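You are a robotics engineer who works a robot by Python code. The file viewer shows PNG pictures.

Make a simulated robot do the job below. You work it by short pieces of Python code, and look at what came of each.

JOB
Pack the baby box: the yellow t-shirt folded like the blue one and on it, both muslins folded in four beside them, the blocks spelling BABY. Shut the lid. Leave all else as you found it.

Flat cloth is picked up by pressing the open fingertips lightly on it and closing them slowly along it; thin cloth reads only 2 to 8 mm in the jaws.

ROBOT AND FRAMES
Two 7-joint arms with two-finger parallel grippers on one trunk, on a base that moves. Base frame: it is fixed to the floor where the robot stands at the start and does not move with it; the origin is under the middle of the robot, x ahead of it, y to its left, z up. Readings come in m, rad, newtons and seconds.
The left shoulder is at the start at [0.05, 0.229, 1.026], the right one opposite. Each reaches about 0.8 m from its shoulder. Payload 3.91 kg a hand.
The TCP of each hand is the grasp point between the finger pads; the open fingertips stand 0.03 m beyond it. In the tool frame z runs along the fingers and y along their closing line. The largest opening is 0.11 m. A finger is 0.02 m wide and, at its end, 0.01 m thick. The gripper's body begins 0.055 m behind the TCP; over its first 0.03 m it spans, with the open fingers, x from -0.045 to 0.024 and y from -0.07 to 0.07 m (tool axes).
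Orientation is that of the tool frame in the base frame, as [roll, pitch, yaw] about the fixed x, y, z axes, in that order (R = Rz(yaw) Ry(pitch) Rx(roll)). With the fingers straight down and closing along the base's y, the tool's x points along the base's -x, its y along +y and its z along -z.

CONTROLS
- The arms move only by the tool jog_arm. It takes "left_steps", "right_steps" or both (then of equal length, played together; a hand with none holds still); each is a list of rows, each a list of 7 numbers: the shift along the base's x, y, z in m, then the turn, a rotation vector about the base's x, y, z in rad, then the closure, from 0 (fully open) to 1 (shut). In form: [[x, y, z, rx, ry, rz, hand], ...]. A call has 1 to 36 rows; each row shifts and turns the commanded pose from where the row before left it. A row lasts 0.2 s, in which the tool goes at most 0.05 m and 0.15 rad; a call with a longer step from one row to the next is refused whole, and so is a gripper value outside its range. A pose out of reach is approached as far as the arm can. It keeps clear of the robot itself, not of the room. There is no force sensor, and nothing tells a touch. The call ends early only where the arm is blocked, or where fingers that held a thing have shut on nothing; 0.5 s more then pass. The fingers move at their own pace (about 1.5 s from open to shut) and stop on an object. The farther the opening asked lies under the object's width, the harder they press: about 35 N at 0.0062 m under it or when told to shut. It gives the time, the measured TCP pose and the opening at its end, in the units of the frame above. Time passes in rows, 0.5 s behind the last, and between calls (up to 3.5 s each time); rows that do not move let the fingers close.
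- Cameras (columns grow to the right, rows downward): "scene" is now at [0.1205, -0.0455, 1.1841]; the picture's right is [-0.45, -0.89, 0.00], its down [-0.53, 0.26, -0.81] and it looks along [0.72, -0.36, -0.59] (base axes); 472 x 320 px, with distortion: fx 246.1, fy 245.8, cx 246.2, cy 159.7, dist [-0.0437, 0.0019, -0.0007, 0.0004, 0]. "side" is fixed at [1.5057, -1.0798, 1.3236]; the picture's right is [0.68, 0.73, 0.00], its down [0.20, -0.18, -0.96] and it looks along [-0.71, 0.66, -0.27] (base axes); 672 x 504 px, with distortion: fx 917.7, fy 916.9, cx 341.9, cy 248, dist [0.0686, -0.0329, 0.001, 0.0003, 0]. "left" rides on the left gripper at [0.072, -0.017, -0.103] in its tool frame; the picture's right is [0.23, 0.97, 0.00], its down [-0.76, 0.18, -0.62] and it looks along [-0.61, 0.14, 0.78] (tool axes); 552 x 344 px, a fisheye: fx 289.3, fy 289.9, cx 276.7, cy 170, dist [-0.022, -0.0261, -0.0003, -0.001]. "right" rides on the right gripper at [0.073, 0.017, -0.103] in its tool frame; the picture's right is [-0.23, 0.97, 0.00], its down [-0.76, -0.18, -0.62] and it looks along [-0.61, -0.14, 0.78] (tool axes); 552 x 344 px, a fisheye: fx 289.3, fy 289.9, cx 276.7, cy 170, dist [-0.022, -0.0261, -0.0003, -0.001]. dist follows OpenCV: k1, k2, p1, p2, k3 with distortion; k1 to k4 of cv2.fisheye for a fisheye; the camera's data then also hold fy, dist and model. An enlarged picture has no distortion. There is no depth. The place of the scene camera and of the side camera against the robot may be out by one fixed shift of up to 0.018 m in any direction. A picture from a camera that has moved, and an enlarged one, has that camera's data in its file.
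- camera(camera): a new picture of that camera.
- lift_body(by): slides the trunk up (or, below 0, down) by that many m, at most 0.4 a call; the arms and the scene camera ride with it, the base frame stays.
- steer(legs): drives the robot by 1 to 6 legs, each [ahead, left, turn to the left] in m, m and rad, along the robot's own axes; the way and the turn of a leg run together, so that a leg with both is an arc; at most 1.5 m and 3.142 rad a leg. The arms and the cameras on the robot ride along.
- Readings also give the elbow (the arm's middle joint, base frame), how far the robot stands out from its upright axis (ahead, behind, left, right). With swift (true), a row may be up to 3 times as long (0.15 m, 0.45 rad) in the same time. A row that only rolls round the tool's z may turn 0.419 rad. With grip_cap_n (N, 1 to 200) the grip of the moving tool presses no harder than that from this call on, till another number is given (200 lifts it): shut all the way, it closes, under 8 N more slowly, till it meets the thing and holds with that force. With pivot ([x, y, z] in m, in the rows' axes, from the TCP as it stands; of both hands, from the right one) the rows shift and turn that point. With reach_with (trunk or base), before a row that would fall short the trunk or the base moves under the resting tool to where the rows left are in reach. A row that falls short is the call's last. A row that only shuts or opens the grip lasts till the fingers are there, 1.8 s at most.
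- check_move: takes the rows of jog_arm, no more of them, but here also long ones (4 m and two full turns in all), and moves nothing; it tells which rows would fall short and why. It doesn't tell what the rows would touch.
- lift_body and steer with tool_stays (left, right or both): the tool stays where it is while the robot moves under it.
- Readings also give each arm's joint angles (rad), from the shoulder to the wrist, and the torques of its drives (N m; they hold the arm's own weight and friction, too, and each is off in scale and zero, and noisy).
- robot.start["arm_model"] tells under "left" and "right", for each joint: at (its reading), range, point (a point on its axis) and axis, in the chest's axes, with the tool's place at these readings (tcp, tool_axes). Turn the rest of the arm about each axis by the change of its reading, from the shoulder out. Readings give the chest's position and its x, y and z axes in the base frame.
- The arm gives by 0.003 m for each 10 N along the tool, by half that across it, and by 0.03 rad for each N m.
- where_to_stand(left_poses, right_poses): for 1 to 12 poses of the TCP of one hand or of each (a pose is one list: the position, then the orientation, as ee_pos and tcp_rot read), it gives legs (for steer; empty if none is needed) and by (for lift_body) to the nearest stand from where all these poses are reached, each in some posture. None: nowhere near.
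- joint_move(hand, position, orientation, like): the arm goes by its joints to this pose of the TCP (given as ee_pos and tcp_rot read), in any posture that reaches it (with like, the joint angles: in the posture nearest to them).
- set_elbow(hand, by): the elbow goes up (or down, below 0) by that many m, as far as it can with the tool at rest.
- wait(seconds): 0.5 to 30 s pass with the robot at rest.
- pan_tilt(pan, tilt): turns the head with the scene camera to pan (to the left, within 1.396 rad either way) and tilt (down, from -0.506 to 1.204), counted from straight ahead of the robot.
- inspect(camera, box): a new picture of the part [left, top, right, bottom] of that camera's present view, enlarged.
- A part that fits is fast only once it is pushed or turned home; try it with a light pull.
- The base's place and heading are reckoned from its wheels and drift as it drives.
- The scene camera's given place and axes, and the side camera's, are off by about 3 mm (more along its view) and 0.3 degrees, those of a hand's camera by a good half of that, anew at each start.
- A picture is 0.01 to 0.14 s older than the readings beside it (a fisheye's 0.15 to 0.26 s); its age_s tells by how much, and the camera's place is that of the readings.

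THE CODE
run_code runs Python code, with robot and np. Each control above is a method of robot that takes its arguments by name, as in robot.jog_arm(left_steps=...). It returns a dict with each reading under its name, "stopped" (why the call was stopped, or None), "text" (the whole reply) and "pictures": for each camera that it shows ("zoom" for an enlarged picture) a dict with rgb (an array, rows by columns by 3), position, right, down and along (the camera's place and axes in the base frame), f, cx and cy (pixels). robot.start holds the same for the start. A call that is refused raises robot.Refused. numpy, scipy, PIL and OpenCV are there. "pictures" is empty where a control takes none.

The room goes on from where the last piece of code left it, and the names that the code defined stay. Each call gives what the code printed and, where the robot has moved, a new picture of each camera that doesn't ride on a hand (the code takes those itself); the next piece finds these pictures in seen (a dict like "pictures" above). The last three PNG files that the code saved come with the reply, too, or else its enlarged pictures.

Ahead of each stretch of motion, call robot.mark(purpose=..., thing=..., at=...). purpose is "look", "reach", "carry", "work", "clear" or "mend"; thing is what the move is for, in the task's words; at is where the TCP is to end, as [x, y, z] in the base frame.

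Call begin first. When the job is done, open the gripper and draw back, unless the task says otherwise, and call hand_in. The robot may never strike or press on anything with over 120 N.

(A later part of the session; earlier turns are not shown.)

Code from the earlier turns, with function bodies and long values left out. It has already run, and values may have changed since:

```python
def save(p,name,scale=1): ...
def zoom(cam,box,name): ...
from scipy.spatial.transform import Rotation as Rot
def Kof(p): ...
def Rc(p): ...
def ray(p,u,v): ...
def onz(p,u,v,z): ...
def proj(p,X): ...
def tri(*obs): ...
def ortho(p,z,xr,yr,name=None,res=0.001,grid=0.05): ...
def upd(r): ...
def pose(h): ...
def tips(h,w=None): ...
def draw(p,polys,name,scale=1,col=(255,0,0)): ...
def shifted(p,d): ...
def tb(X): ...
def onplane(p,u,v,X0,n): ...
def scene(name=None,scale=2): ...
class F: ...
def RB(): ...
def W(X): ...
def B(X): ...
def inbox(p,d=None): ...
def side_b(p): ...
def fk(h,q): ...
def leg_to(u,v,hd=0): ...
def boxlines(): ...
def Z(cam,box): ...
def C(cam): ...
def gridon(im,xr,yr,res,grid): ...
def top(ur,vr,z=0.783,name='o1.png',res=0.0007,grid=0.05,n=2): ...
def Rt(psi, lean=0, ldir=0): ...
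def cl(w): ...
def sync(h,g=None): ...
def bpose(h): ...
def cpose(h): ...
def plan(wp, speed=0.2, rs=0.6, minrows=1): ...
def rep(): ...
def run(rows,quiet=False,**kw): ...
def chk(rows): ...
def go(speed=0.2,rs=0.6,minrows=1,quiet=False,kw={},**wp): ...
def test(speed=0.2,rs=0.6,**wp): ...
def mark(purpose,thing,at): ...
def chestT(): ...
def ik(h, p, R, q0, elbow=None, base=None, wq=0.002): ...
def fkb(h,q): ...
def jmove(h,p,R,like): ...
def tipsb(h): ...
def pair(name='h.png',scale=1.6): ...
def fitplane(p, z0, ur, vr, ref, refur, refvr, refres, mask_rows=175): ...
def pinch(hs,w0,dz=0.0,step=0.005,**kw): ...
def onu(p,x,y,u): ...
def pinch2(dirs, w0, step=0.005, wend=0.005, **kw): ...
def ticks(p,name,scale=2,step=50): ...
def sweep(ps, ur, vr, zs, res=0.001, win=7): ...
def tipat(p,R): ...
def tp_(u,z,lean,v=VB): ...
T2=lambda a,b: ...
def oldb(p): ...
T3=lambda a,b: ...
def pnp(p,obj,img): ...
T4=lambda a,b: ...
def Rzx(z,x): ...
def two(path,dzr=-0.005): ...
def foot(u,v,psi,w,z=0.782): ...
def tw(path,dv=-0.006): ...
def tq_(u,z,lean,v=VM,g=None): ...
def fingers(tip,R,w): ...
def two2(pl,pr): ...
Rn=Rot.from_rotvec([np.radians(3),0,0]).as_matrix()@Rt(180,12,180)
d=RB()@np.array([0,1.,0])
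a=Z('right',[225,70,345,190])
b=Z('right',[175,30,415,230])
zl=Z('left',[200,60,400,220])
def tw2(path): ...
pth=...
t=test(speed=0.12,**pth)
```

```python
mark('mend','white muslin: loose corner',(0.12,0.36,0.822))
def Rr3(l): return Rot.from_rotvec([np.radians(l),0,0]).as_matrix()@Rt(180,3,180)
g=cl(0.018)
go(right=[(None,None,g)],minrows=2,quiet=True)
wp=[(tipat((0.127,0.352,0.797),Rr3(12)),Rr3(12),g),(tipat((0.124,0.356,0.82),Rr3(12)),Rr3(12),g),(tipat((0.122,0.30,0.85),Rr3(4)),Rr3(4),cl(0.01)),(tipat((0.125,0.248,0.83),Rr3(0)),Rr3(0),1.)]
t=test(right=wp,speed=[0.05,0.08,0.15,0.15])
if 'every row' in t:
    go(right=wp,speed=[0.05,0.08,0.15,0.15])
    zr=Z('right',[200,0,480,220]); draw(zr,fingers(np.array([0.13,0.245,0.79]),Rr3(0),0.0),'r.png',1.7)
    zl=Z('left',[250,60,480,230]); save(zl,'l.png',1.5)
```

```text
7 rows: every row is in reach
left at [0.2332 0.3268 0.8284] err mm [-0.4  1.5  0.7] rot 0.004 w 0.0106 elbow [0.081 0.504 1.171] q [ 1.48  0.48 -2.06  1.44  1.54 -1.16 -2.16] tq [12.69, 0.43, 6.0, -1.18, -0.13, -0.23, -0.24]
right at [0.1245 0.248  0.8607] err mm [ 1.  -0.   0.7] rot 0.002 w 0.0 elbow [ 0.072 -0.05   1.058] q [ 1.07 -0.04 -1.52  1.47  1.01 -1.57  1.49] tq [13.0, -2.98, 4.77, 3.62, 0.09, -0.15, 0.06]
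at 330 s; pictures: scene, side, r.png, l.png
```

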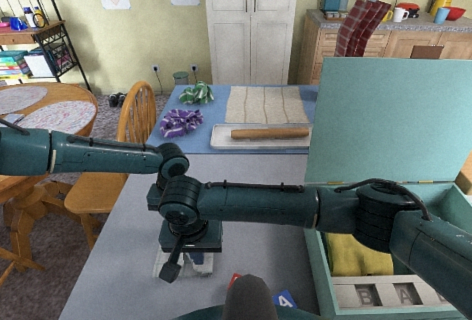

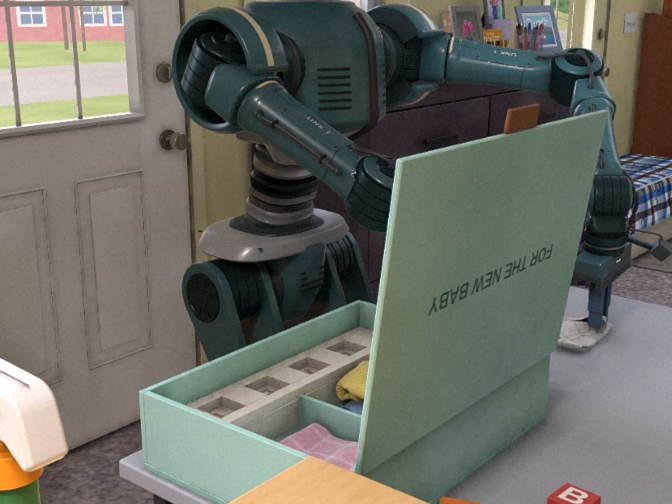

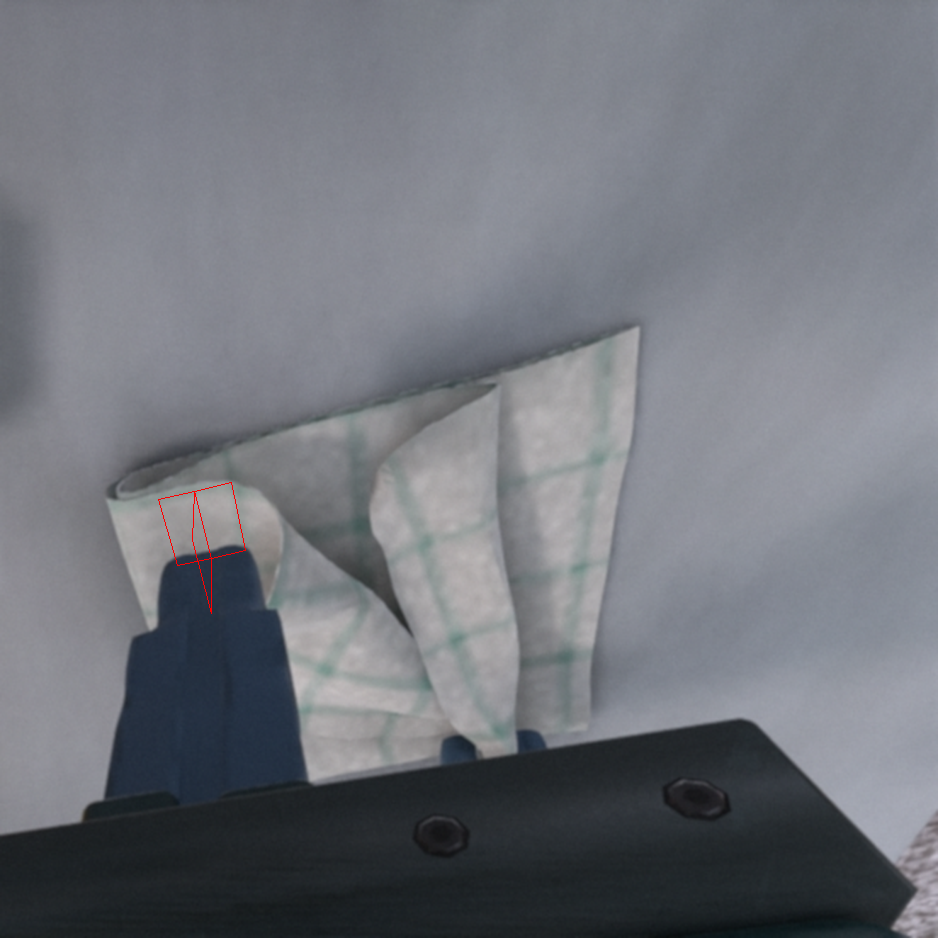

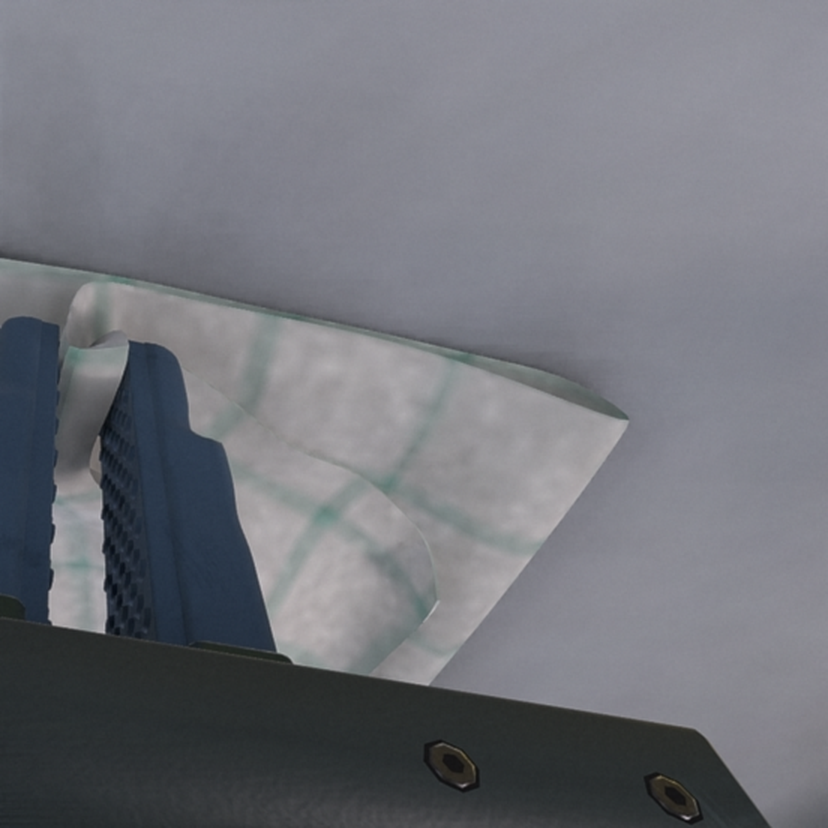

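```python
def Rl3(l): return Rot.from_rotvec([np.radians(l),0,0]).as_matrix()@Rt(0,3,0)
g=cl(0.024)
mark('work','white muslin: smooth its end',(0.215,0.385,0.823))
go(left=[(None,None,g)],minrows=2,quiet=True)
wp=[(tipat((0.228,0.348,0.794),Rl3(10)),Rl3(10),g),(tipat((0.218,0.392,0.794),Rl3(12)),Rl3(12),g),(tipat((0.225,0.40,0.83),Rl3(8)),Rl3(8),g),(np.array([0.25,0.42,0.93]),Rt(0),g)]
t=test(left=wp,speed=[0.06,0.06,0.1,0.15])
if 'every row' in t:
    go(left=wp,speed=[0.06,0.06,0.1,0.15])
    zr=Z('right',[200,0,480,220]); save(zr,'r.png',1.7)
    zl=Z('left',[275,45,475,225]); save(zl,'l.png',1.5)
```

```text
10 rows: every row is in reach
left at [0.2491 0.4209 0.9311] err mm [-0.9  0.9  1.1] rot 0.005 w 0.024 elbow [0.022 0.593 1.223] q [ 1.68  0.83 -2.    1.58  1.65 -1.21 -2.42] tq [10.79, -1.45, 6.11, -1.63, -0.25, 0.03, -0.12]
right at [0.1245 0.2481 0.8609] err mm [1.  0.1 0.9] rot 0.002 w 0.0 elbow [ 0.072 -0.05   1.058] q [ 1.07 -0.04 -1.52  1.46  1.01 -1.57  1.49] tq [12.87, -3.74, 4.99, 4.02, -0.01, -0.03, 0.06]
at 334 s; pictures: scene, side, r.png, l.png
```

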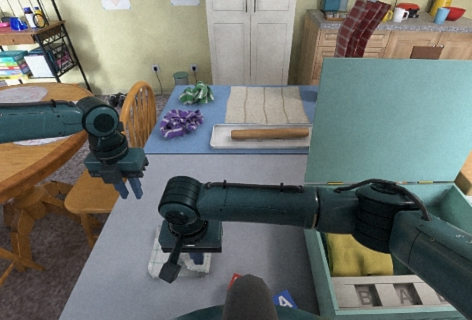

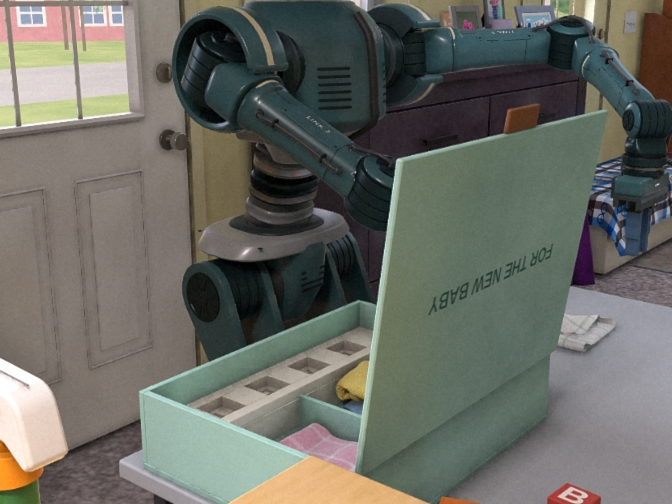

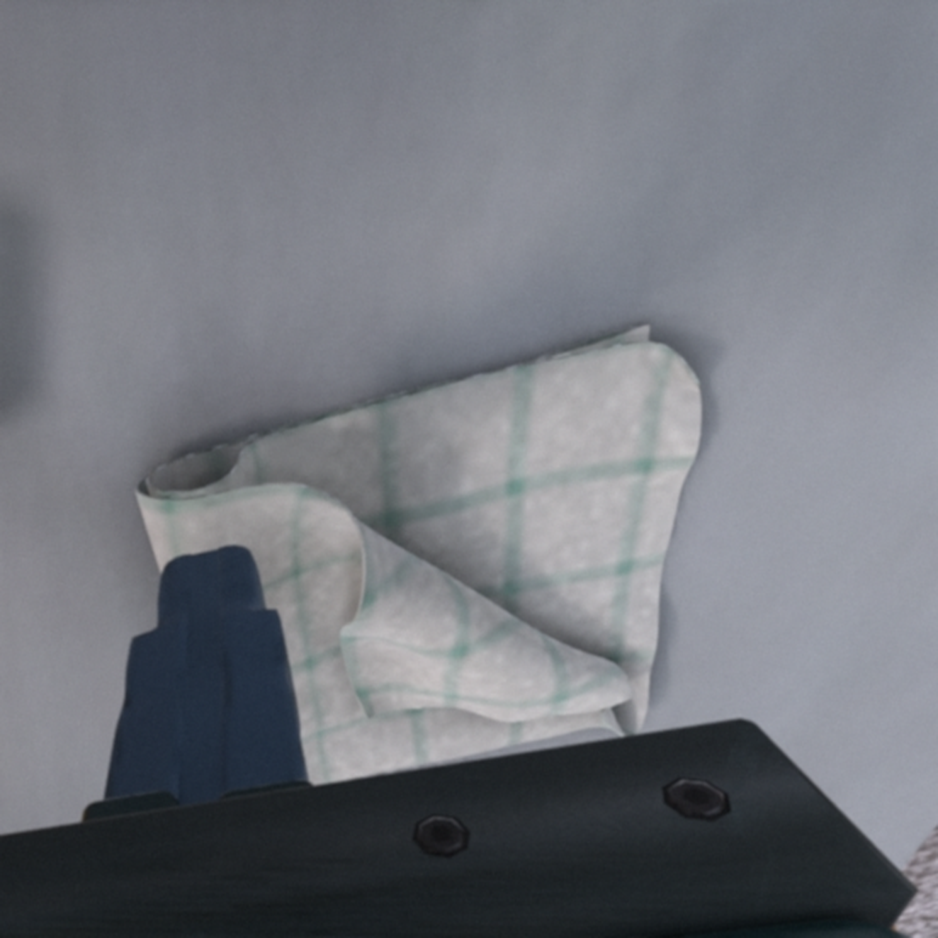

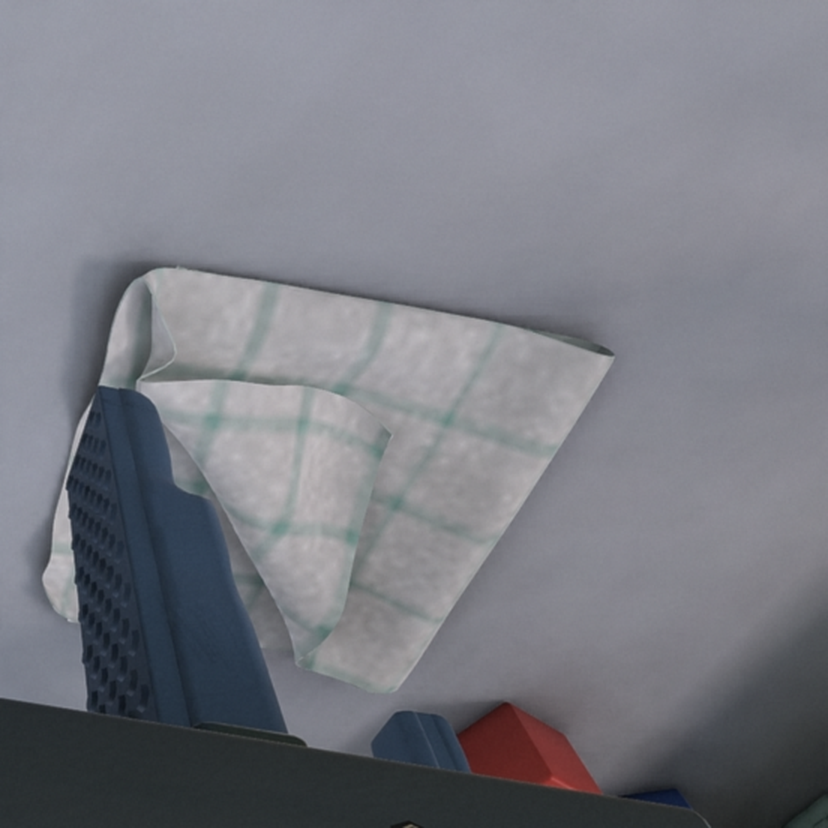

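```python
print('corner',tri((zr,370/1.7,716/1.7),(zl,391/1.5,434/1.5)))
print('arch near',tri((zr,360/1.7,525/1.7),(zl,298/1.5,664/1.5)))
print('arch far',tri((zr,630/1.7,680/1.7),(zl,137/1.5,381/1.5)))
for nm,p in(('r.png',zr),('l.png',zl)):
    im=ortho(p,0.79,(0.08,0.27),(0.21,0.41),None,0.0003,0); gridon(im,(0.08,0.27),(0.21,0.41),0.0003,0.02).save(nm)
```

```text
corner (array([0.2134, 0.2859, 0.7895]), [0.0012, 0.0012])
arch near (array([0.1294, 0.2853, 0.8089]), [0.0006, 0.0006])
arch far (array([0.2146, 0.3706, 0.7926]), [0.0016, 0.0016])
at 334 s; pictures: r.png, l.png
```

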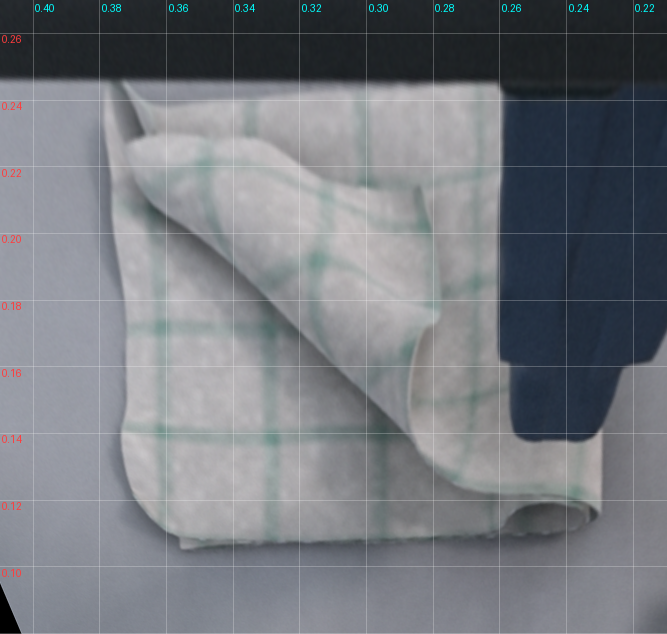

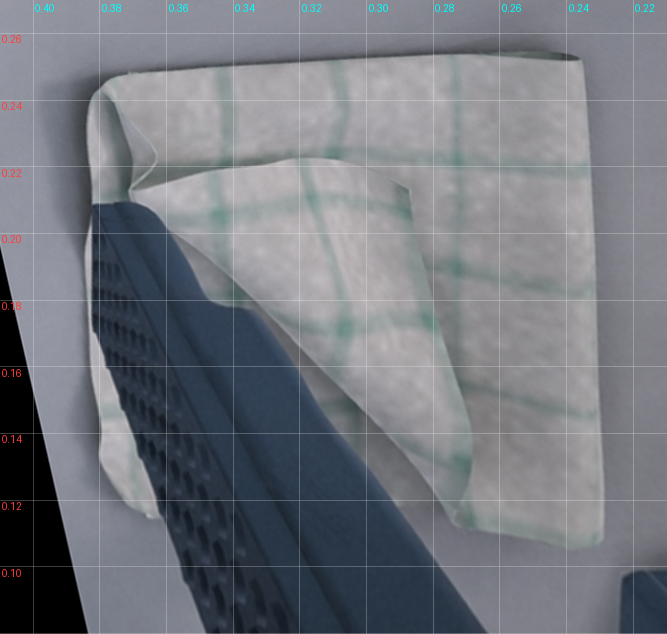

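```python
mark('mend','white muslin: loose corner',(0.12,0.38,0.822))
wp=[(tipat((0.143,0.26,0.80),Rr3(0)),Rr3(0),1.),(tipat((0.145,0.27,0.7905),Rr3(0)),Rr3(0),1.),(tipat((0.145,0.31,0.7905),Rr3(3)),Rr3(3),1.),(tipat((0.138,0.34,0.791),Rr3(9)),Rr3(9),1.)]
wp2=[(tipat((0.118,0.39,0.792),Rr3(21)),Rr3(21),1.),(tipat((0.12,0.38,0.84),Rr3(19)),Rr3(19),1.),(np.array([0.16,0.22,0.91]),Rt(180),cl(0.046))]
t=test(right=wp+wp2,speed=0.06)
if 'every row' in t:
    go(right=wp,speed=[0.08,0.05,0.06,0.06])
    zr=Z('right',[160,20,440,220]); save(zr,'r.png',1.6)
    zl=Z('left',[275,45,475,225]); save(zl,'l.png',1.5)
```

```text
32 rows: every row is in reach
left at [0.2489 0.4209 0.9306] err mm [-1.1  0.9  0.6] rot 0.005 w 0.024 elbow [0.023 0.592 1.223] q [ 1.68  0.83 -2.01  1.58  1.65 -1.21 -2.42] tq [10.92, -0.19, 6.6, -1.83, -0.12, 0.06, -0.22]
right at [0.1368 0.3354 0.8221] err mm [0.4 0.1 1.5] rot 0.003 w 0.0 elbow [0.046 0.018 1.043] q [ 0.98 -0.26 -1.5   1.08  0.94 -1.33  1.36] tq [12.13, -4.83, 3.88, 4.49, 0.01, 0.19, 0.13]
at 336 s; pictures: scene, side, r.png, l.png
```

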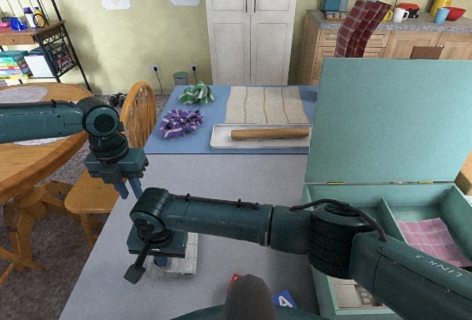

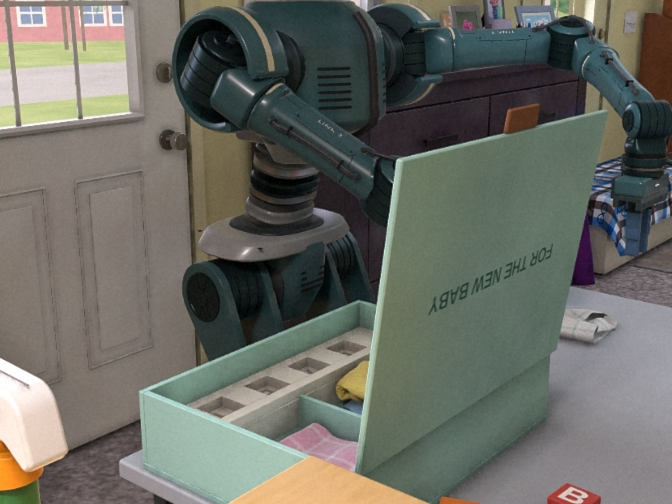

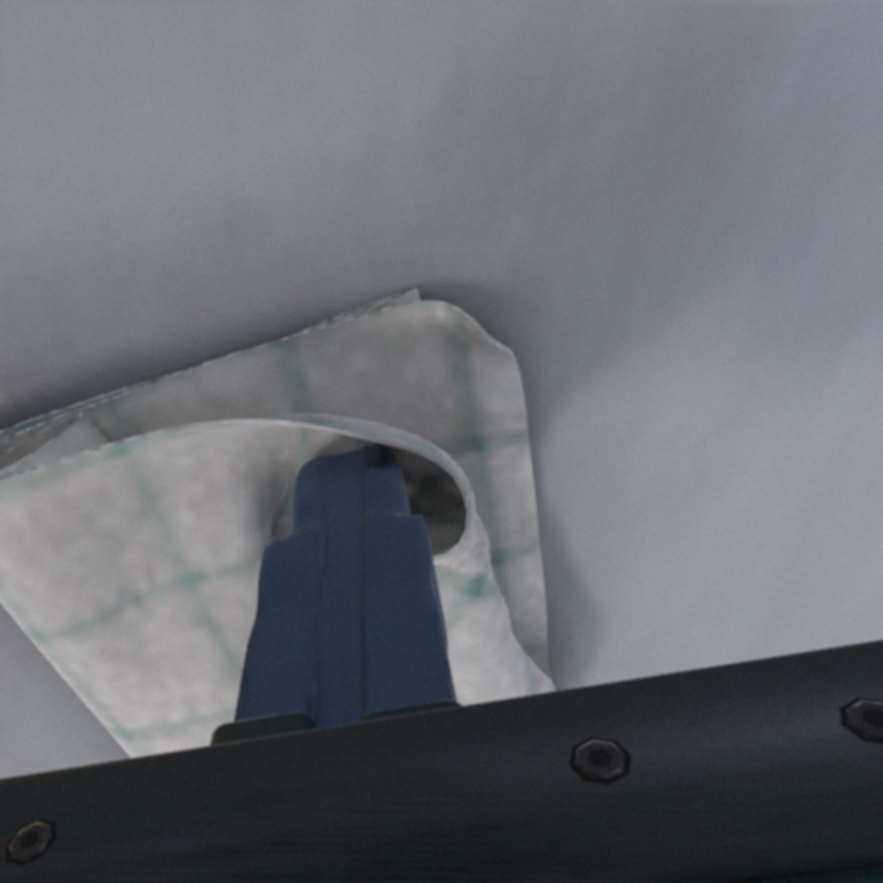

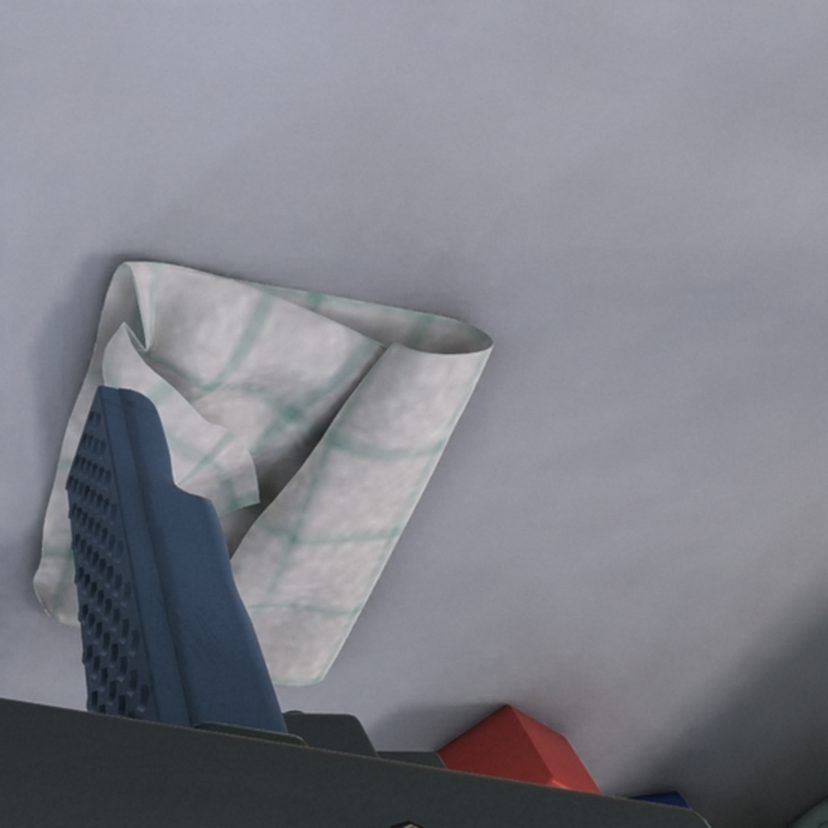

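```python
zl=Z('left',[275,65,455,225])
im=ortho(zl,0.79,(0.08,0.27),(0.21,0.41),None,0.0003,0); gridon(im,(0.08,0.27),(0.21,0.41),0.0003,0.02).save('l.png')
zr=Z('right',[90,20,370,220]); save(zr,'r.png',1.6)
zsd=Z('side',[545,285,635,355]); save(zsd,'sd.png',1.5)
zs=Z('scene',[140,235,215,285]); save(zs,'s.png',2)
```

```text
at 336 s; pictures: r.png, sd.png, s.png
```

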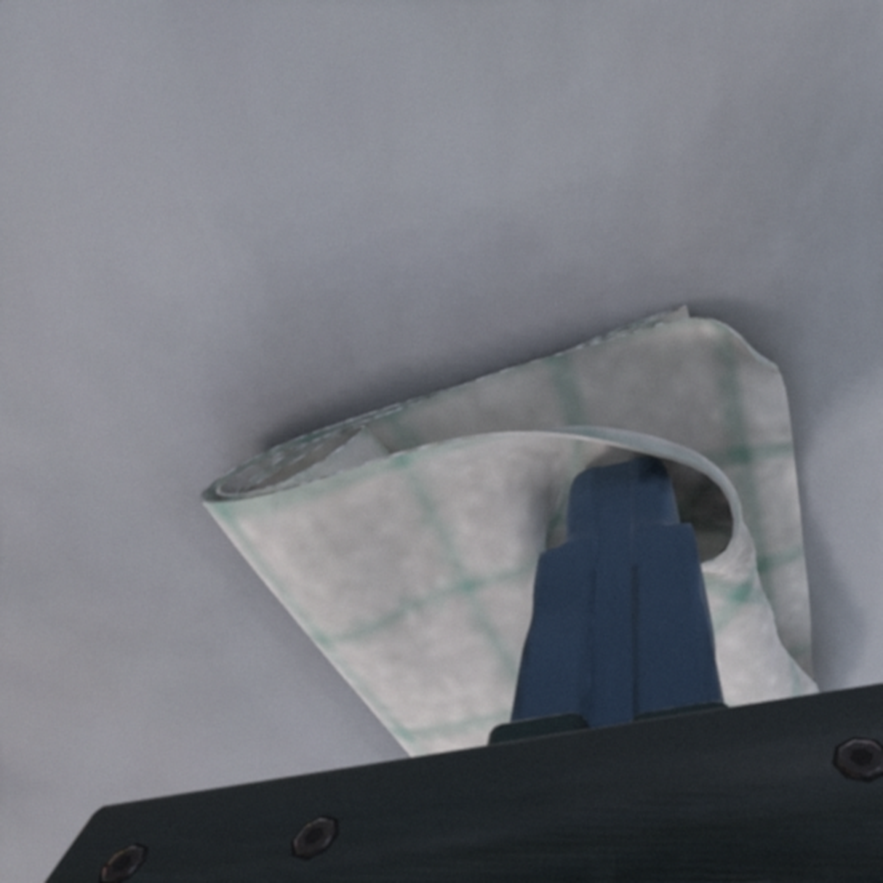

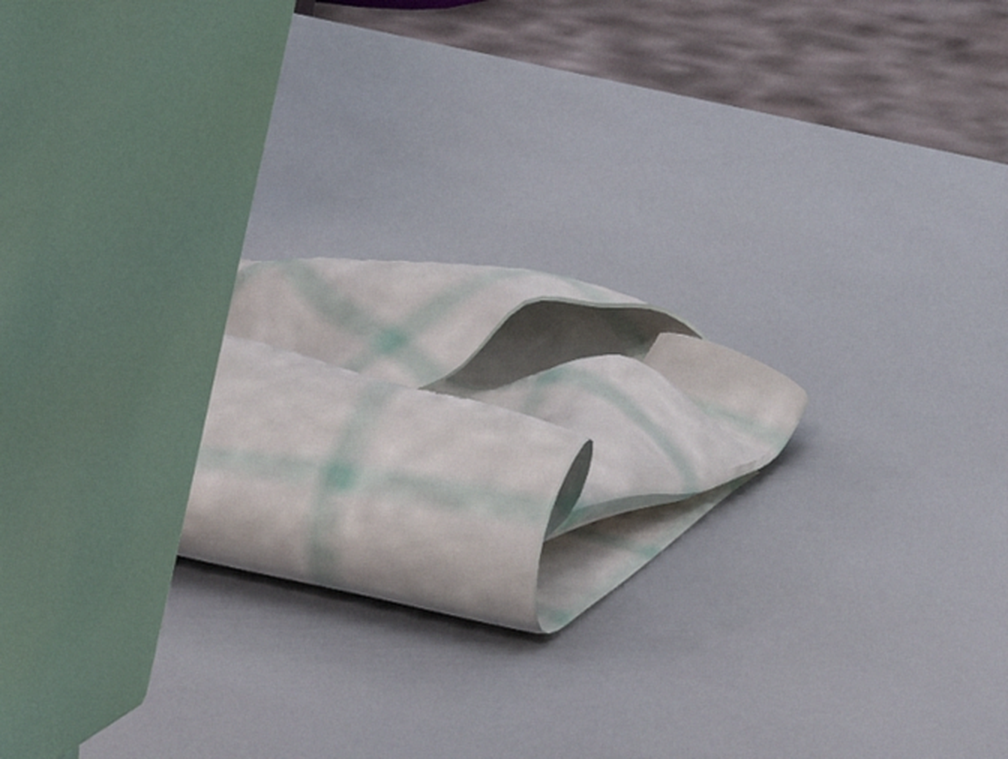

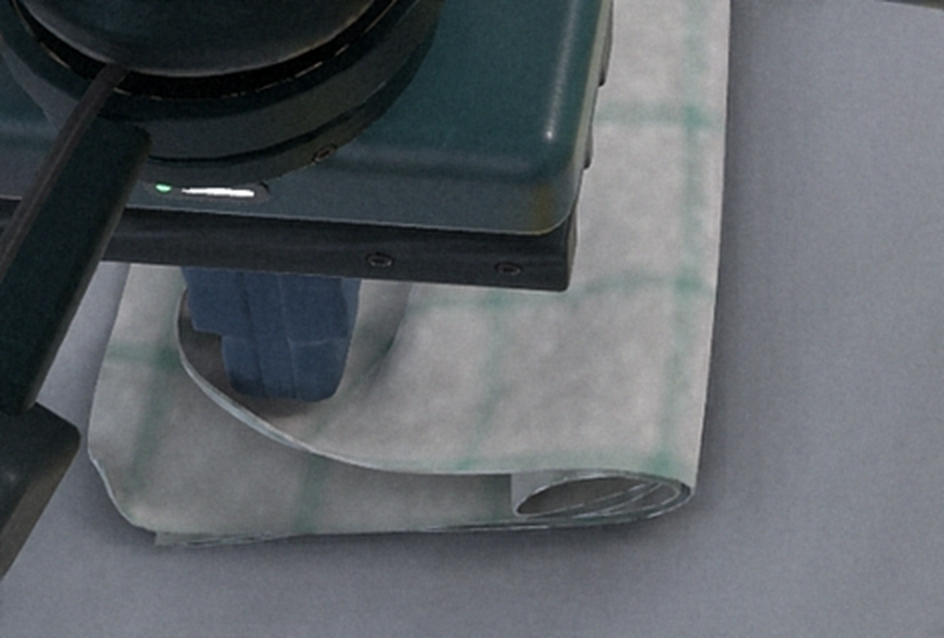

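View l.png

```text
The path l.png is not an absolute path, it should start with `/`. Maybe you meant /l.png?
```

```python
im=ortho(zl,0.79,(0.08,0.27),(0.21,0.41),None,0.0003,0); gridon(im,(0.08,0.27),(0.21,0.41),0.0003,0.02).save('l.png')
im=ortho(zs,0.79,(0.08,0.27),(0.21,0.41),None,0.0003,0); gridon(im,(0.08,0.27),(0.21,0.41),0.0003,0.02).save('s.png')
save(Z('left',[280,70,420,170]),'l2.png',1.6)
```

```text
at 336 s; pictures: l.png, s.png, l2.png
```

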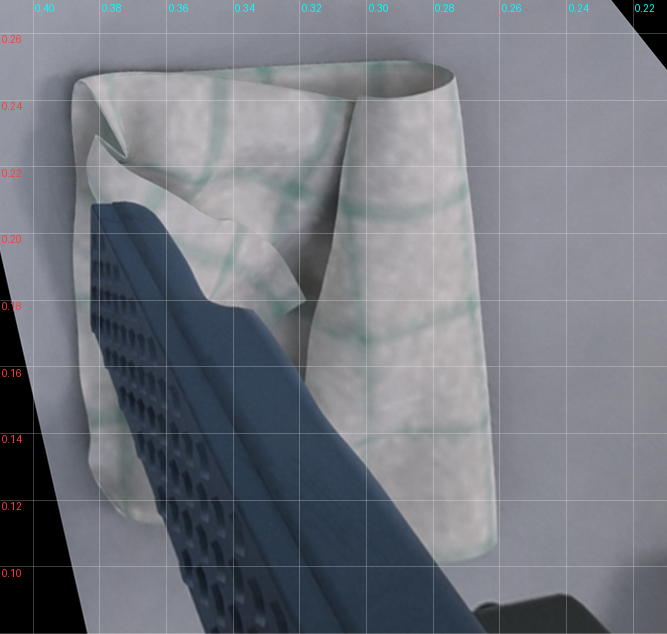

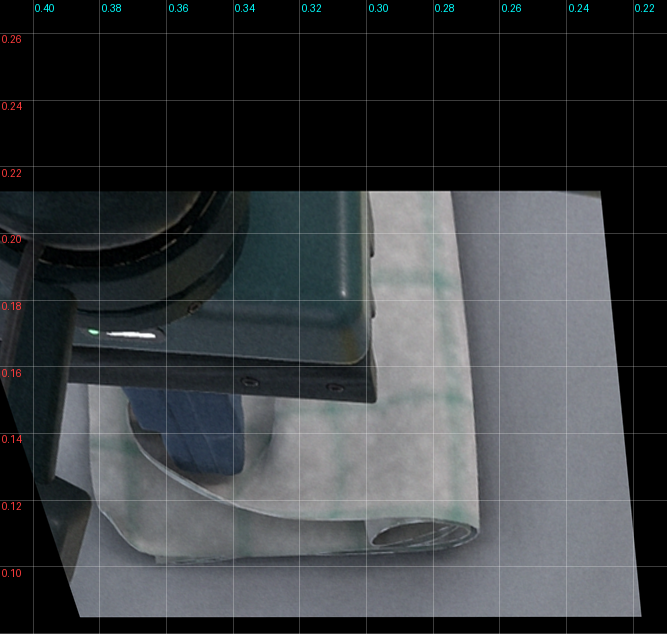

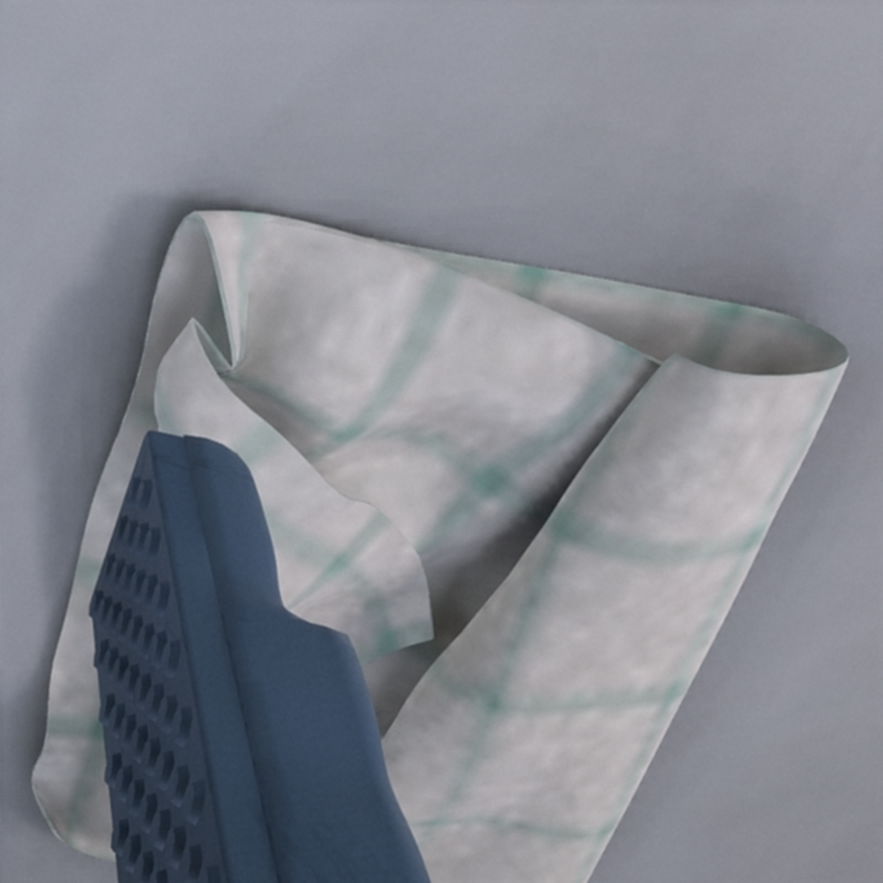

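```python
mark('mend','white muslin: pleat',(0.145,0.265,0.82))
wp=[(tipat((0.14,0.332,0.789),Rr3(7)),Rr3(7),1.),(tipat((0.145,0.30,0.7885),Rr3(2)),Rr3(2),1.)]
go(right=wp,speed=0.05)
zr=Z('right',[160,20,440,220]); save(zr,'r.png',1.5)
save(Z('left',[280,70,440,190]),'l2.png',1.5)
zsd=Z('side',[545,285,635,355]); save(zsd,'sd.png',1.3)
```

```text
left at [0.2489 0.4209 0.9307] err mm [-1.1  0.9  0.7] rot 0.005 w 0.024 elbow [0.022 0.592 1.223] q [ 1.68  0.83 -2.01  1.58  1.65 -1.22 -2.42] tq [11.26, -0.45, 7.09, -1.99, -0.15, 0.08, -0.17]
right at [0.1436 0.2985 0.8196] err mm [ 0.2 -0.4  1.2] rot 0.004 w 0.0 elbow [0.055 0.004 1.049] q [ 1.02 -0.22 -1.54  1.12  0.97 -1.43  1.37] tq [12.86, -5.04, 4.01, 3.61, 0.03, 0.07, 0.02]
at 337 s; pictures: scene, side, r.png, l2.png, sd.png
```

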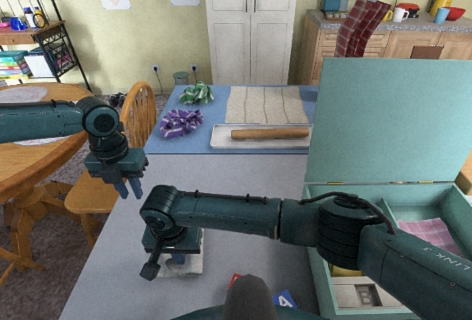

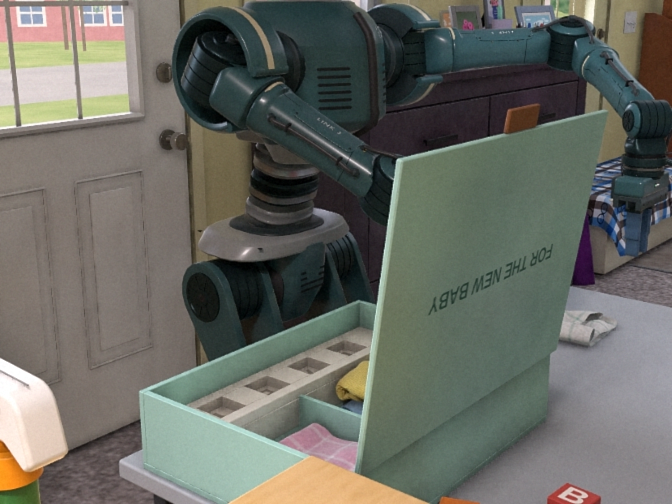

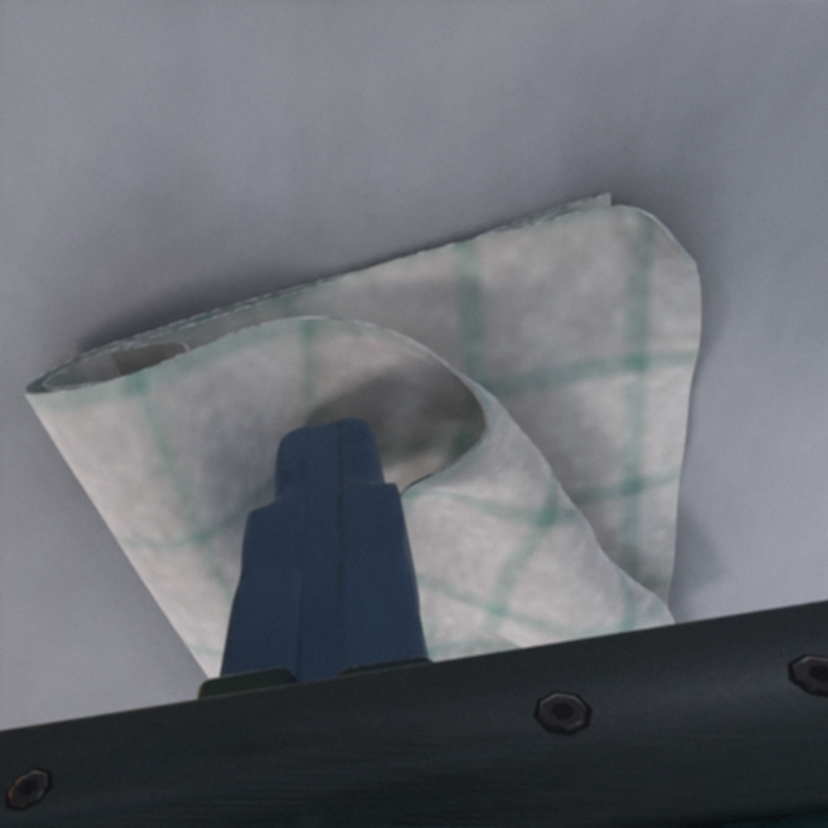

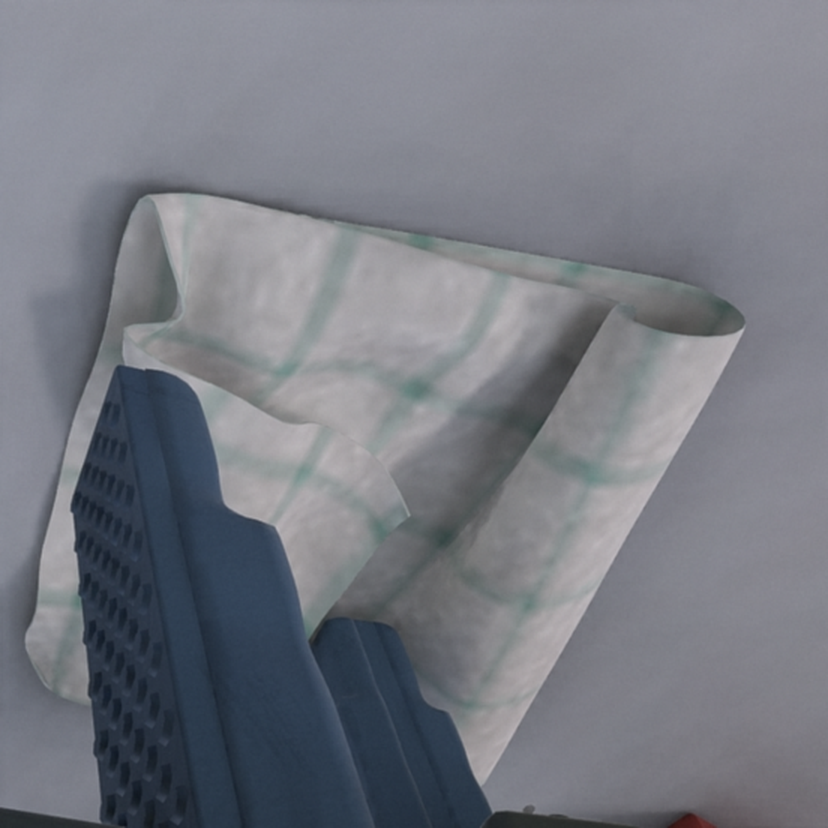

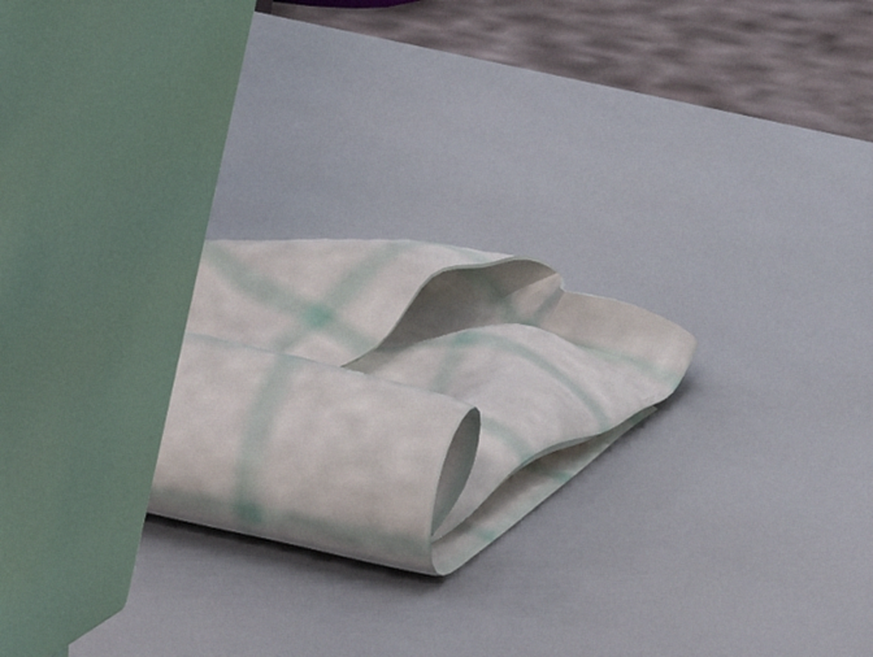

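```python
wp=[(tipat((0.148,0.258,0.7885),Rr3(0)),Rr3(0),1.)]
go(right=wp,speed=0.05)
zr=Z('right',[190,10,490,220]); save(zr,'r.png',1.5)
zl=Z('left',[280,70,450,200]); save(zl,'l2.png',1.5)
zsd=Z('side',[545,285,635,355]); save(zsd,'sd.png',1.3)
```

```text
left at [0.2489 0.421  0.9306] err mm [-1.1  1.   0.6] rot 0.005 w 0.024 elbow [0.022 0.592 1.223] q [ 1.68  0.83 -2.01  1.58  1.65 -1.22 -2.42] tq [11.73, -1.05, 6.6, -1.6, -0.16, 0.02, -0.17]
right at [0.1468 0.2577 0.8199] err mm [ 0.4 -0.3  1.4] rot 0.006 w 0.0 elbow [ 0.062 -0.031  1.045] q [ 1.02 -0.1  -1.54  1.26  0.96 -1.47  1.39] tq [13.25, -3.43, 4.49, 4.01, 0.06, -0.16, -0.01]
at 339 s; pictures: scene, side, r.png, l2.png, sd.png
```

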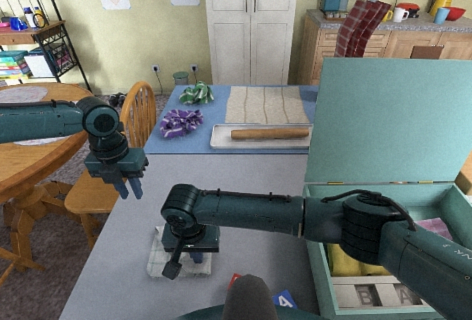

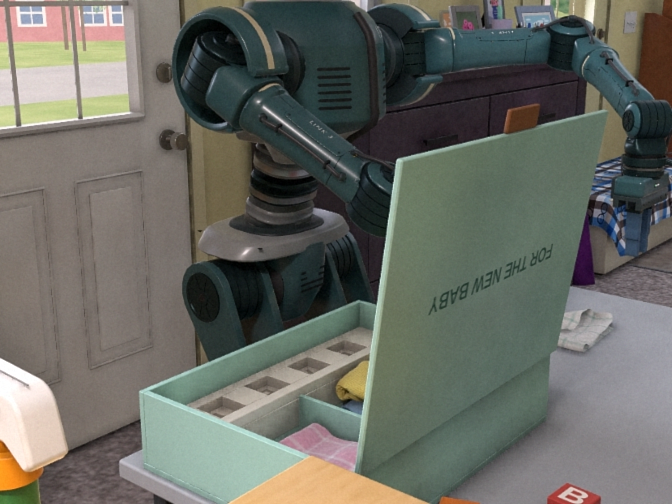

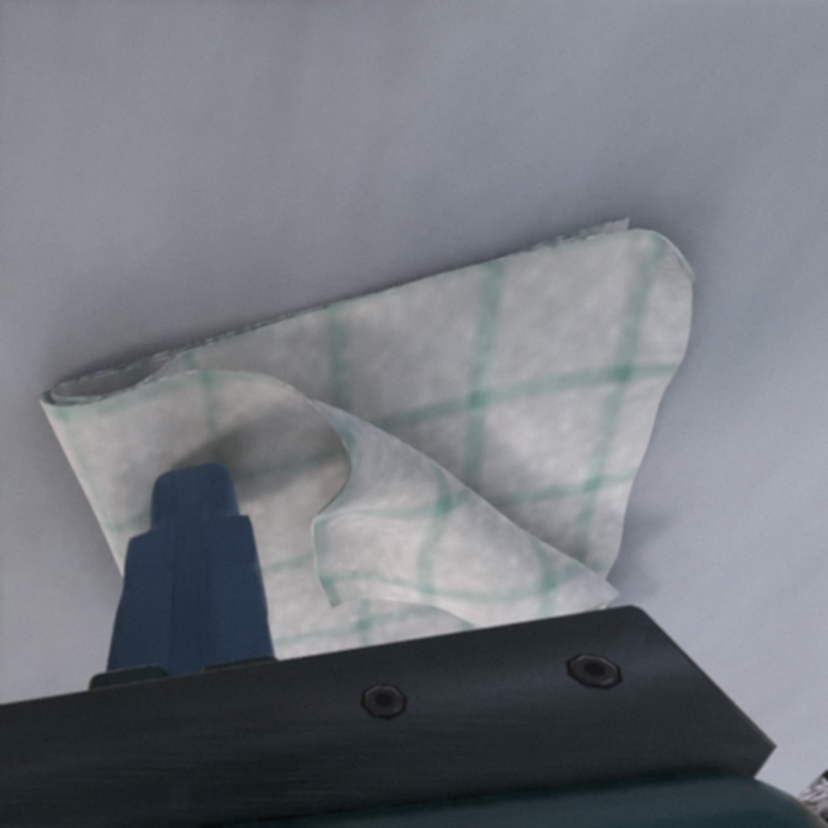

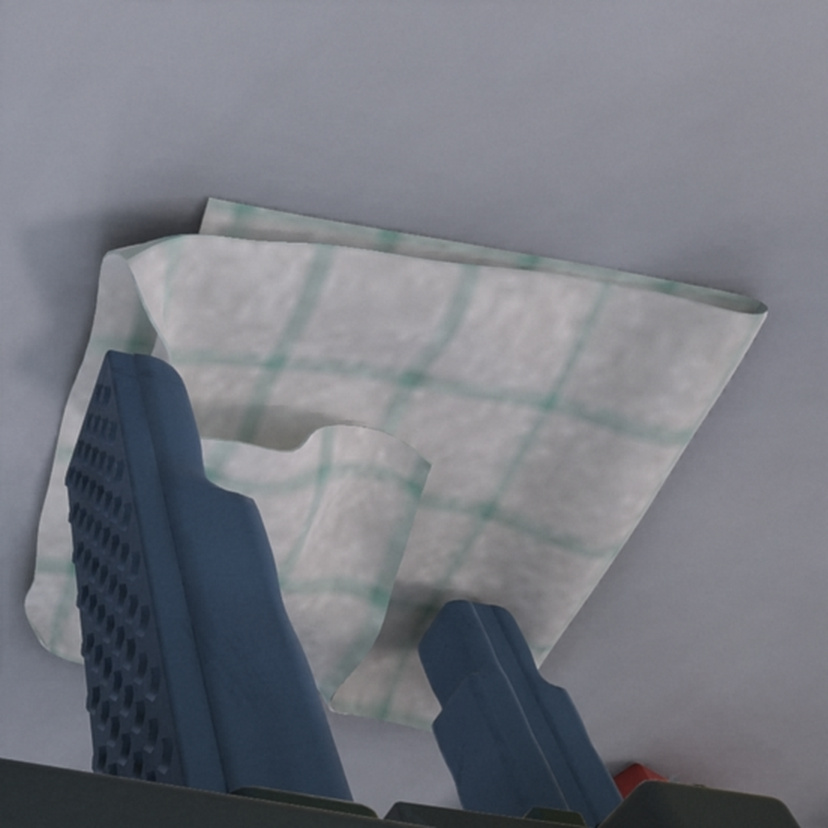

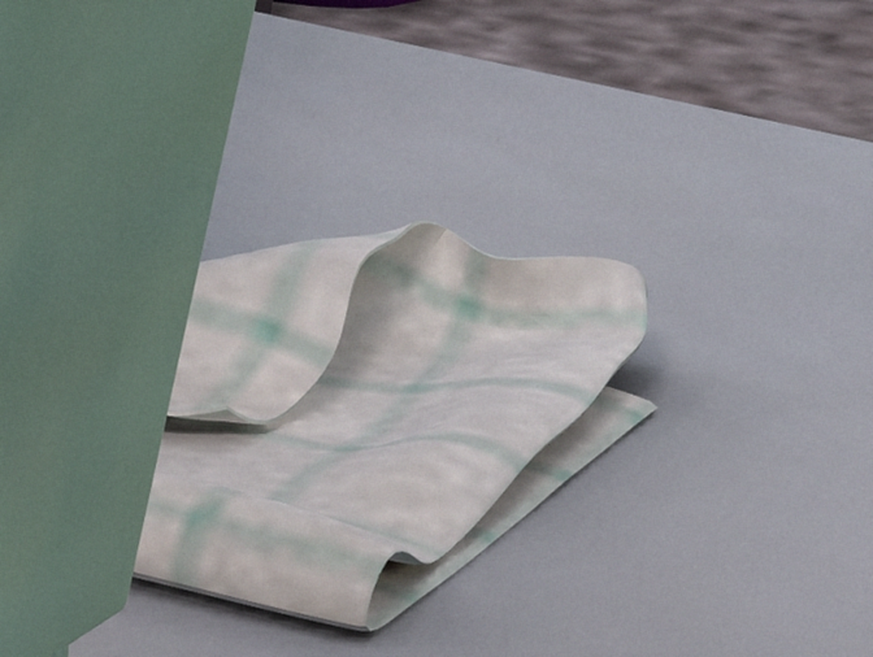

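```python
print('corner',tri((zr,333/1.5,606/1.5),(zl,431/1.5,464/1.5)))
print('wall foot far',tri((zsd,270/1.3,427/1.3),(zl,300/1.5,449/1.5)))
print('arch near',tri((zr,318/1.5,402/1.5),(zl,331/1.5,708/1.5)))
print('far-left flap',tri((zsd,640/1.3,268/1.3),(zl,108/1.5,254/1.5)),'base',onz(zl,210/1.5,198/1.5,0.783))
for nm,p in(('r.png',zr),('l.png',zl)):
    im=ortho(p,0.79,(0.08,0.27),(0.21,0.41),None,0.0003,0); gridon(im,(0.08,0.27),(0.21,0.41),0.0003,0.02).save(nm)
```

```text
corner (array([0.1973, 0.2931, 0.7898]), [0.0013, 0.0013])
wall foot far (array([0.1916, 0.326 , 0.7842]), [0.0009, 0.0009])
arch near (array([0.1226, 0.2914, 0.8019]), [0.0005, 0.0005])
far-left flap (array([0.2334, 0.3912, 0.8031]), [0.0024, 0.0024]) base [0.2457533  0.36963521 0.783     ]
at 339 s; pictures: r.png, l.png
```

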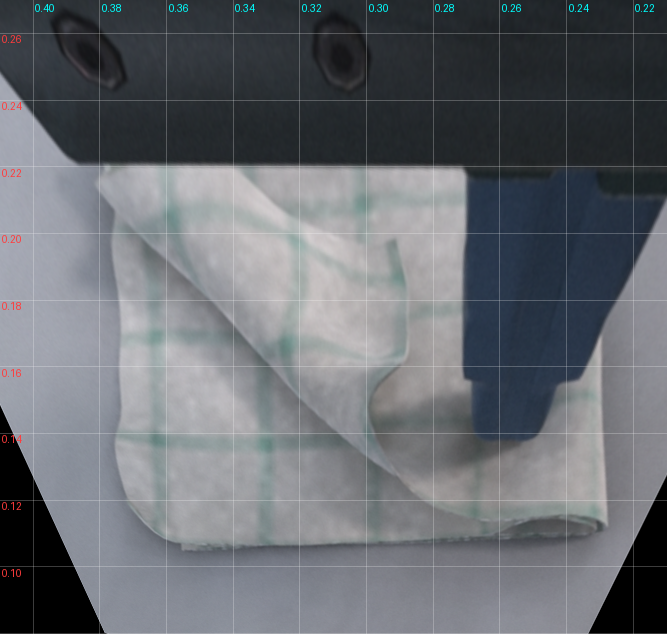

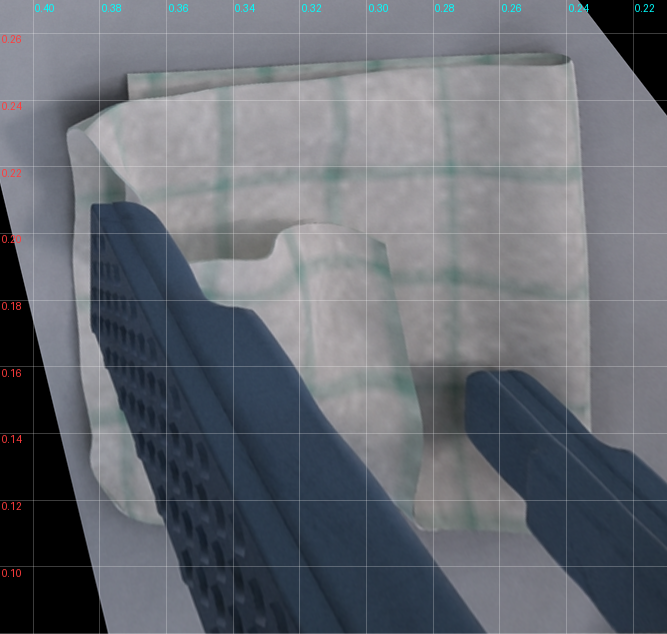

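```python
Ra=Rt(180,18,240); Rp=Rt(45,32,45)
anc=(tipat((0.148,0.257,0.7855),Ra),Ra,1.)
L=[(tipat((0.215,0.335,0.865),Rt(28,22,45)),Rt(28,22,45),cl(0.008)),(tipat((0.196,0.304,0.825),Rp),Rp,1.),(tipat((0.192,0.303,0.798),Rp),Rp,1.)]
L2=[(tipat((0.15,0.345,0.797),Rp),Rp,1.)]
L3=[(tipat((0.108,0.388,0.796),Rp),Rp,1.)]
t=test(left=L+L2+L3,right=[anc]*5,speed=0.1)
if 'every row' in t:
    mark('mend','white muslin: loose corner',(0.12,0.40,0.822))
    go(left=L,right=[anc]*3,speed=[0.15,0.1,0.06])
    a=Z('right',[210,0,510,220])
    go(left=L2,speed=0.05)
    b=Z('right',[210,0,510,220]); save({'rgb':np.concatenate([a['rgb'],b['rgb']],1)},'r.png',1.1)
    save(C('left'),'l.png',1.6)
    zsd=Z('side',[545,285,635,355]); save(zsd,'sd.png',1.3)
```

```text
16 rows: every row is in reach
left at [0.2027 0.3154 0.824 ] err mm [-0.6  1.2  0.6] rot 0.007 w 0.0 elbow [0.059 0.533 1.136] q [ 1.33  0.59 -1.92  1.22  2.14 -1.19 -1.96] tq [11.68, 0.6, 5.87, -1.41, 0.23, -0.19, -0.24]
right at [0.1443 0.2488 0.8154] err mm [ 0.9 -0.2  1.4] rot 0.007 w 0.0 elbow [ 0.054 -0.094  1.027] q [ 0.95  0.1  -1.53  1.51  0.84 -1.22  1.44] tq [12.19, -3.09, 4.54, 4.42, -0.07, 0.26, 0.03]
left at [0.1604 0.357  0.8231] err mm [-0.9  0.8  0.7] rot 0.007 w 0.0 elbow [0.028 0.579 1.148] q [ 1.35  0.77 -1.97  1.43  2.1  -1.13 -1.96] tq [10.07, 0.97, 5.88, -0.96, 0.28, -0.15, -0.24]
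right at [0.1438 0.2492 0.8153] err mm [0.5 0.2 1.3] rot 0.007 w 0.0 elbow [ 0.054 -0.094  1.026] q [ 0.95  0.1  -1.53  1.51  0.84 -1.22  1.44] tq [12.75, -2.79, 4.6, 4.17, -0.06, 0.2, 0.1]
at 343 s; pictures: scene, side, r.png, l.png, sd.png
```

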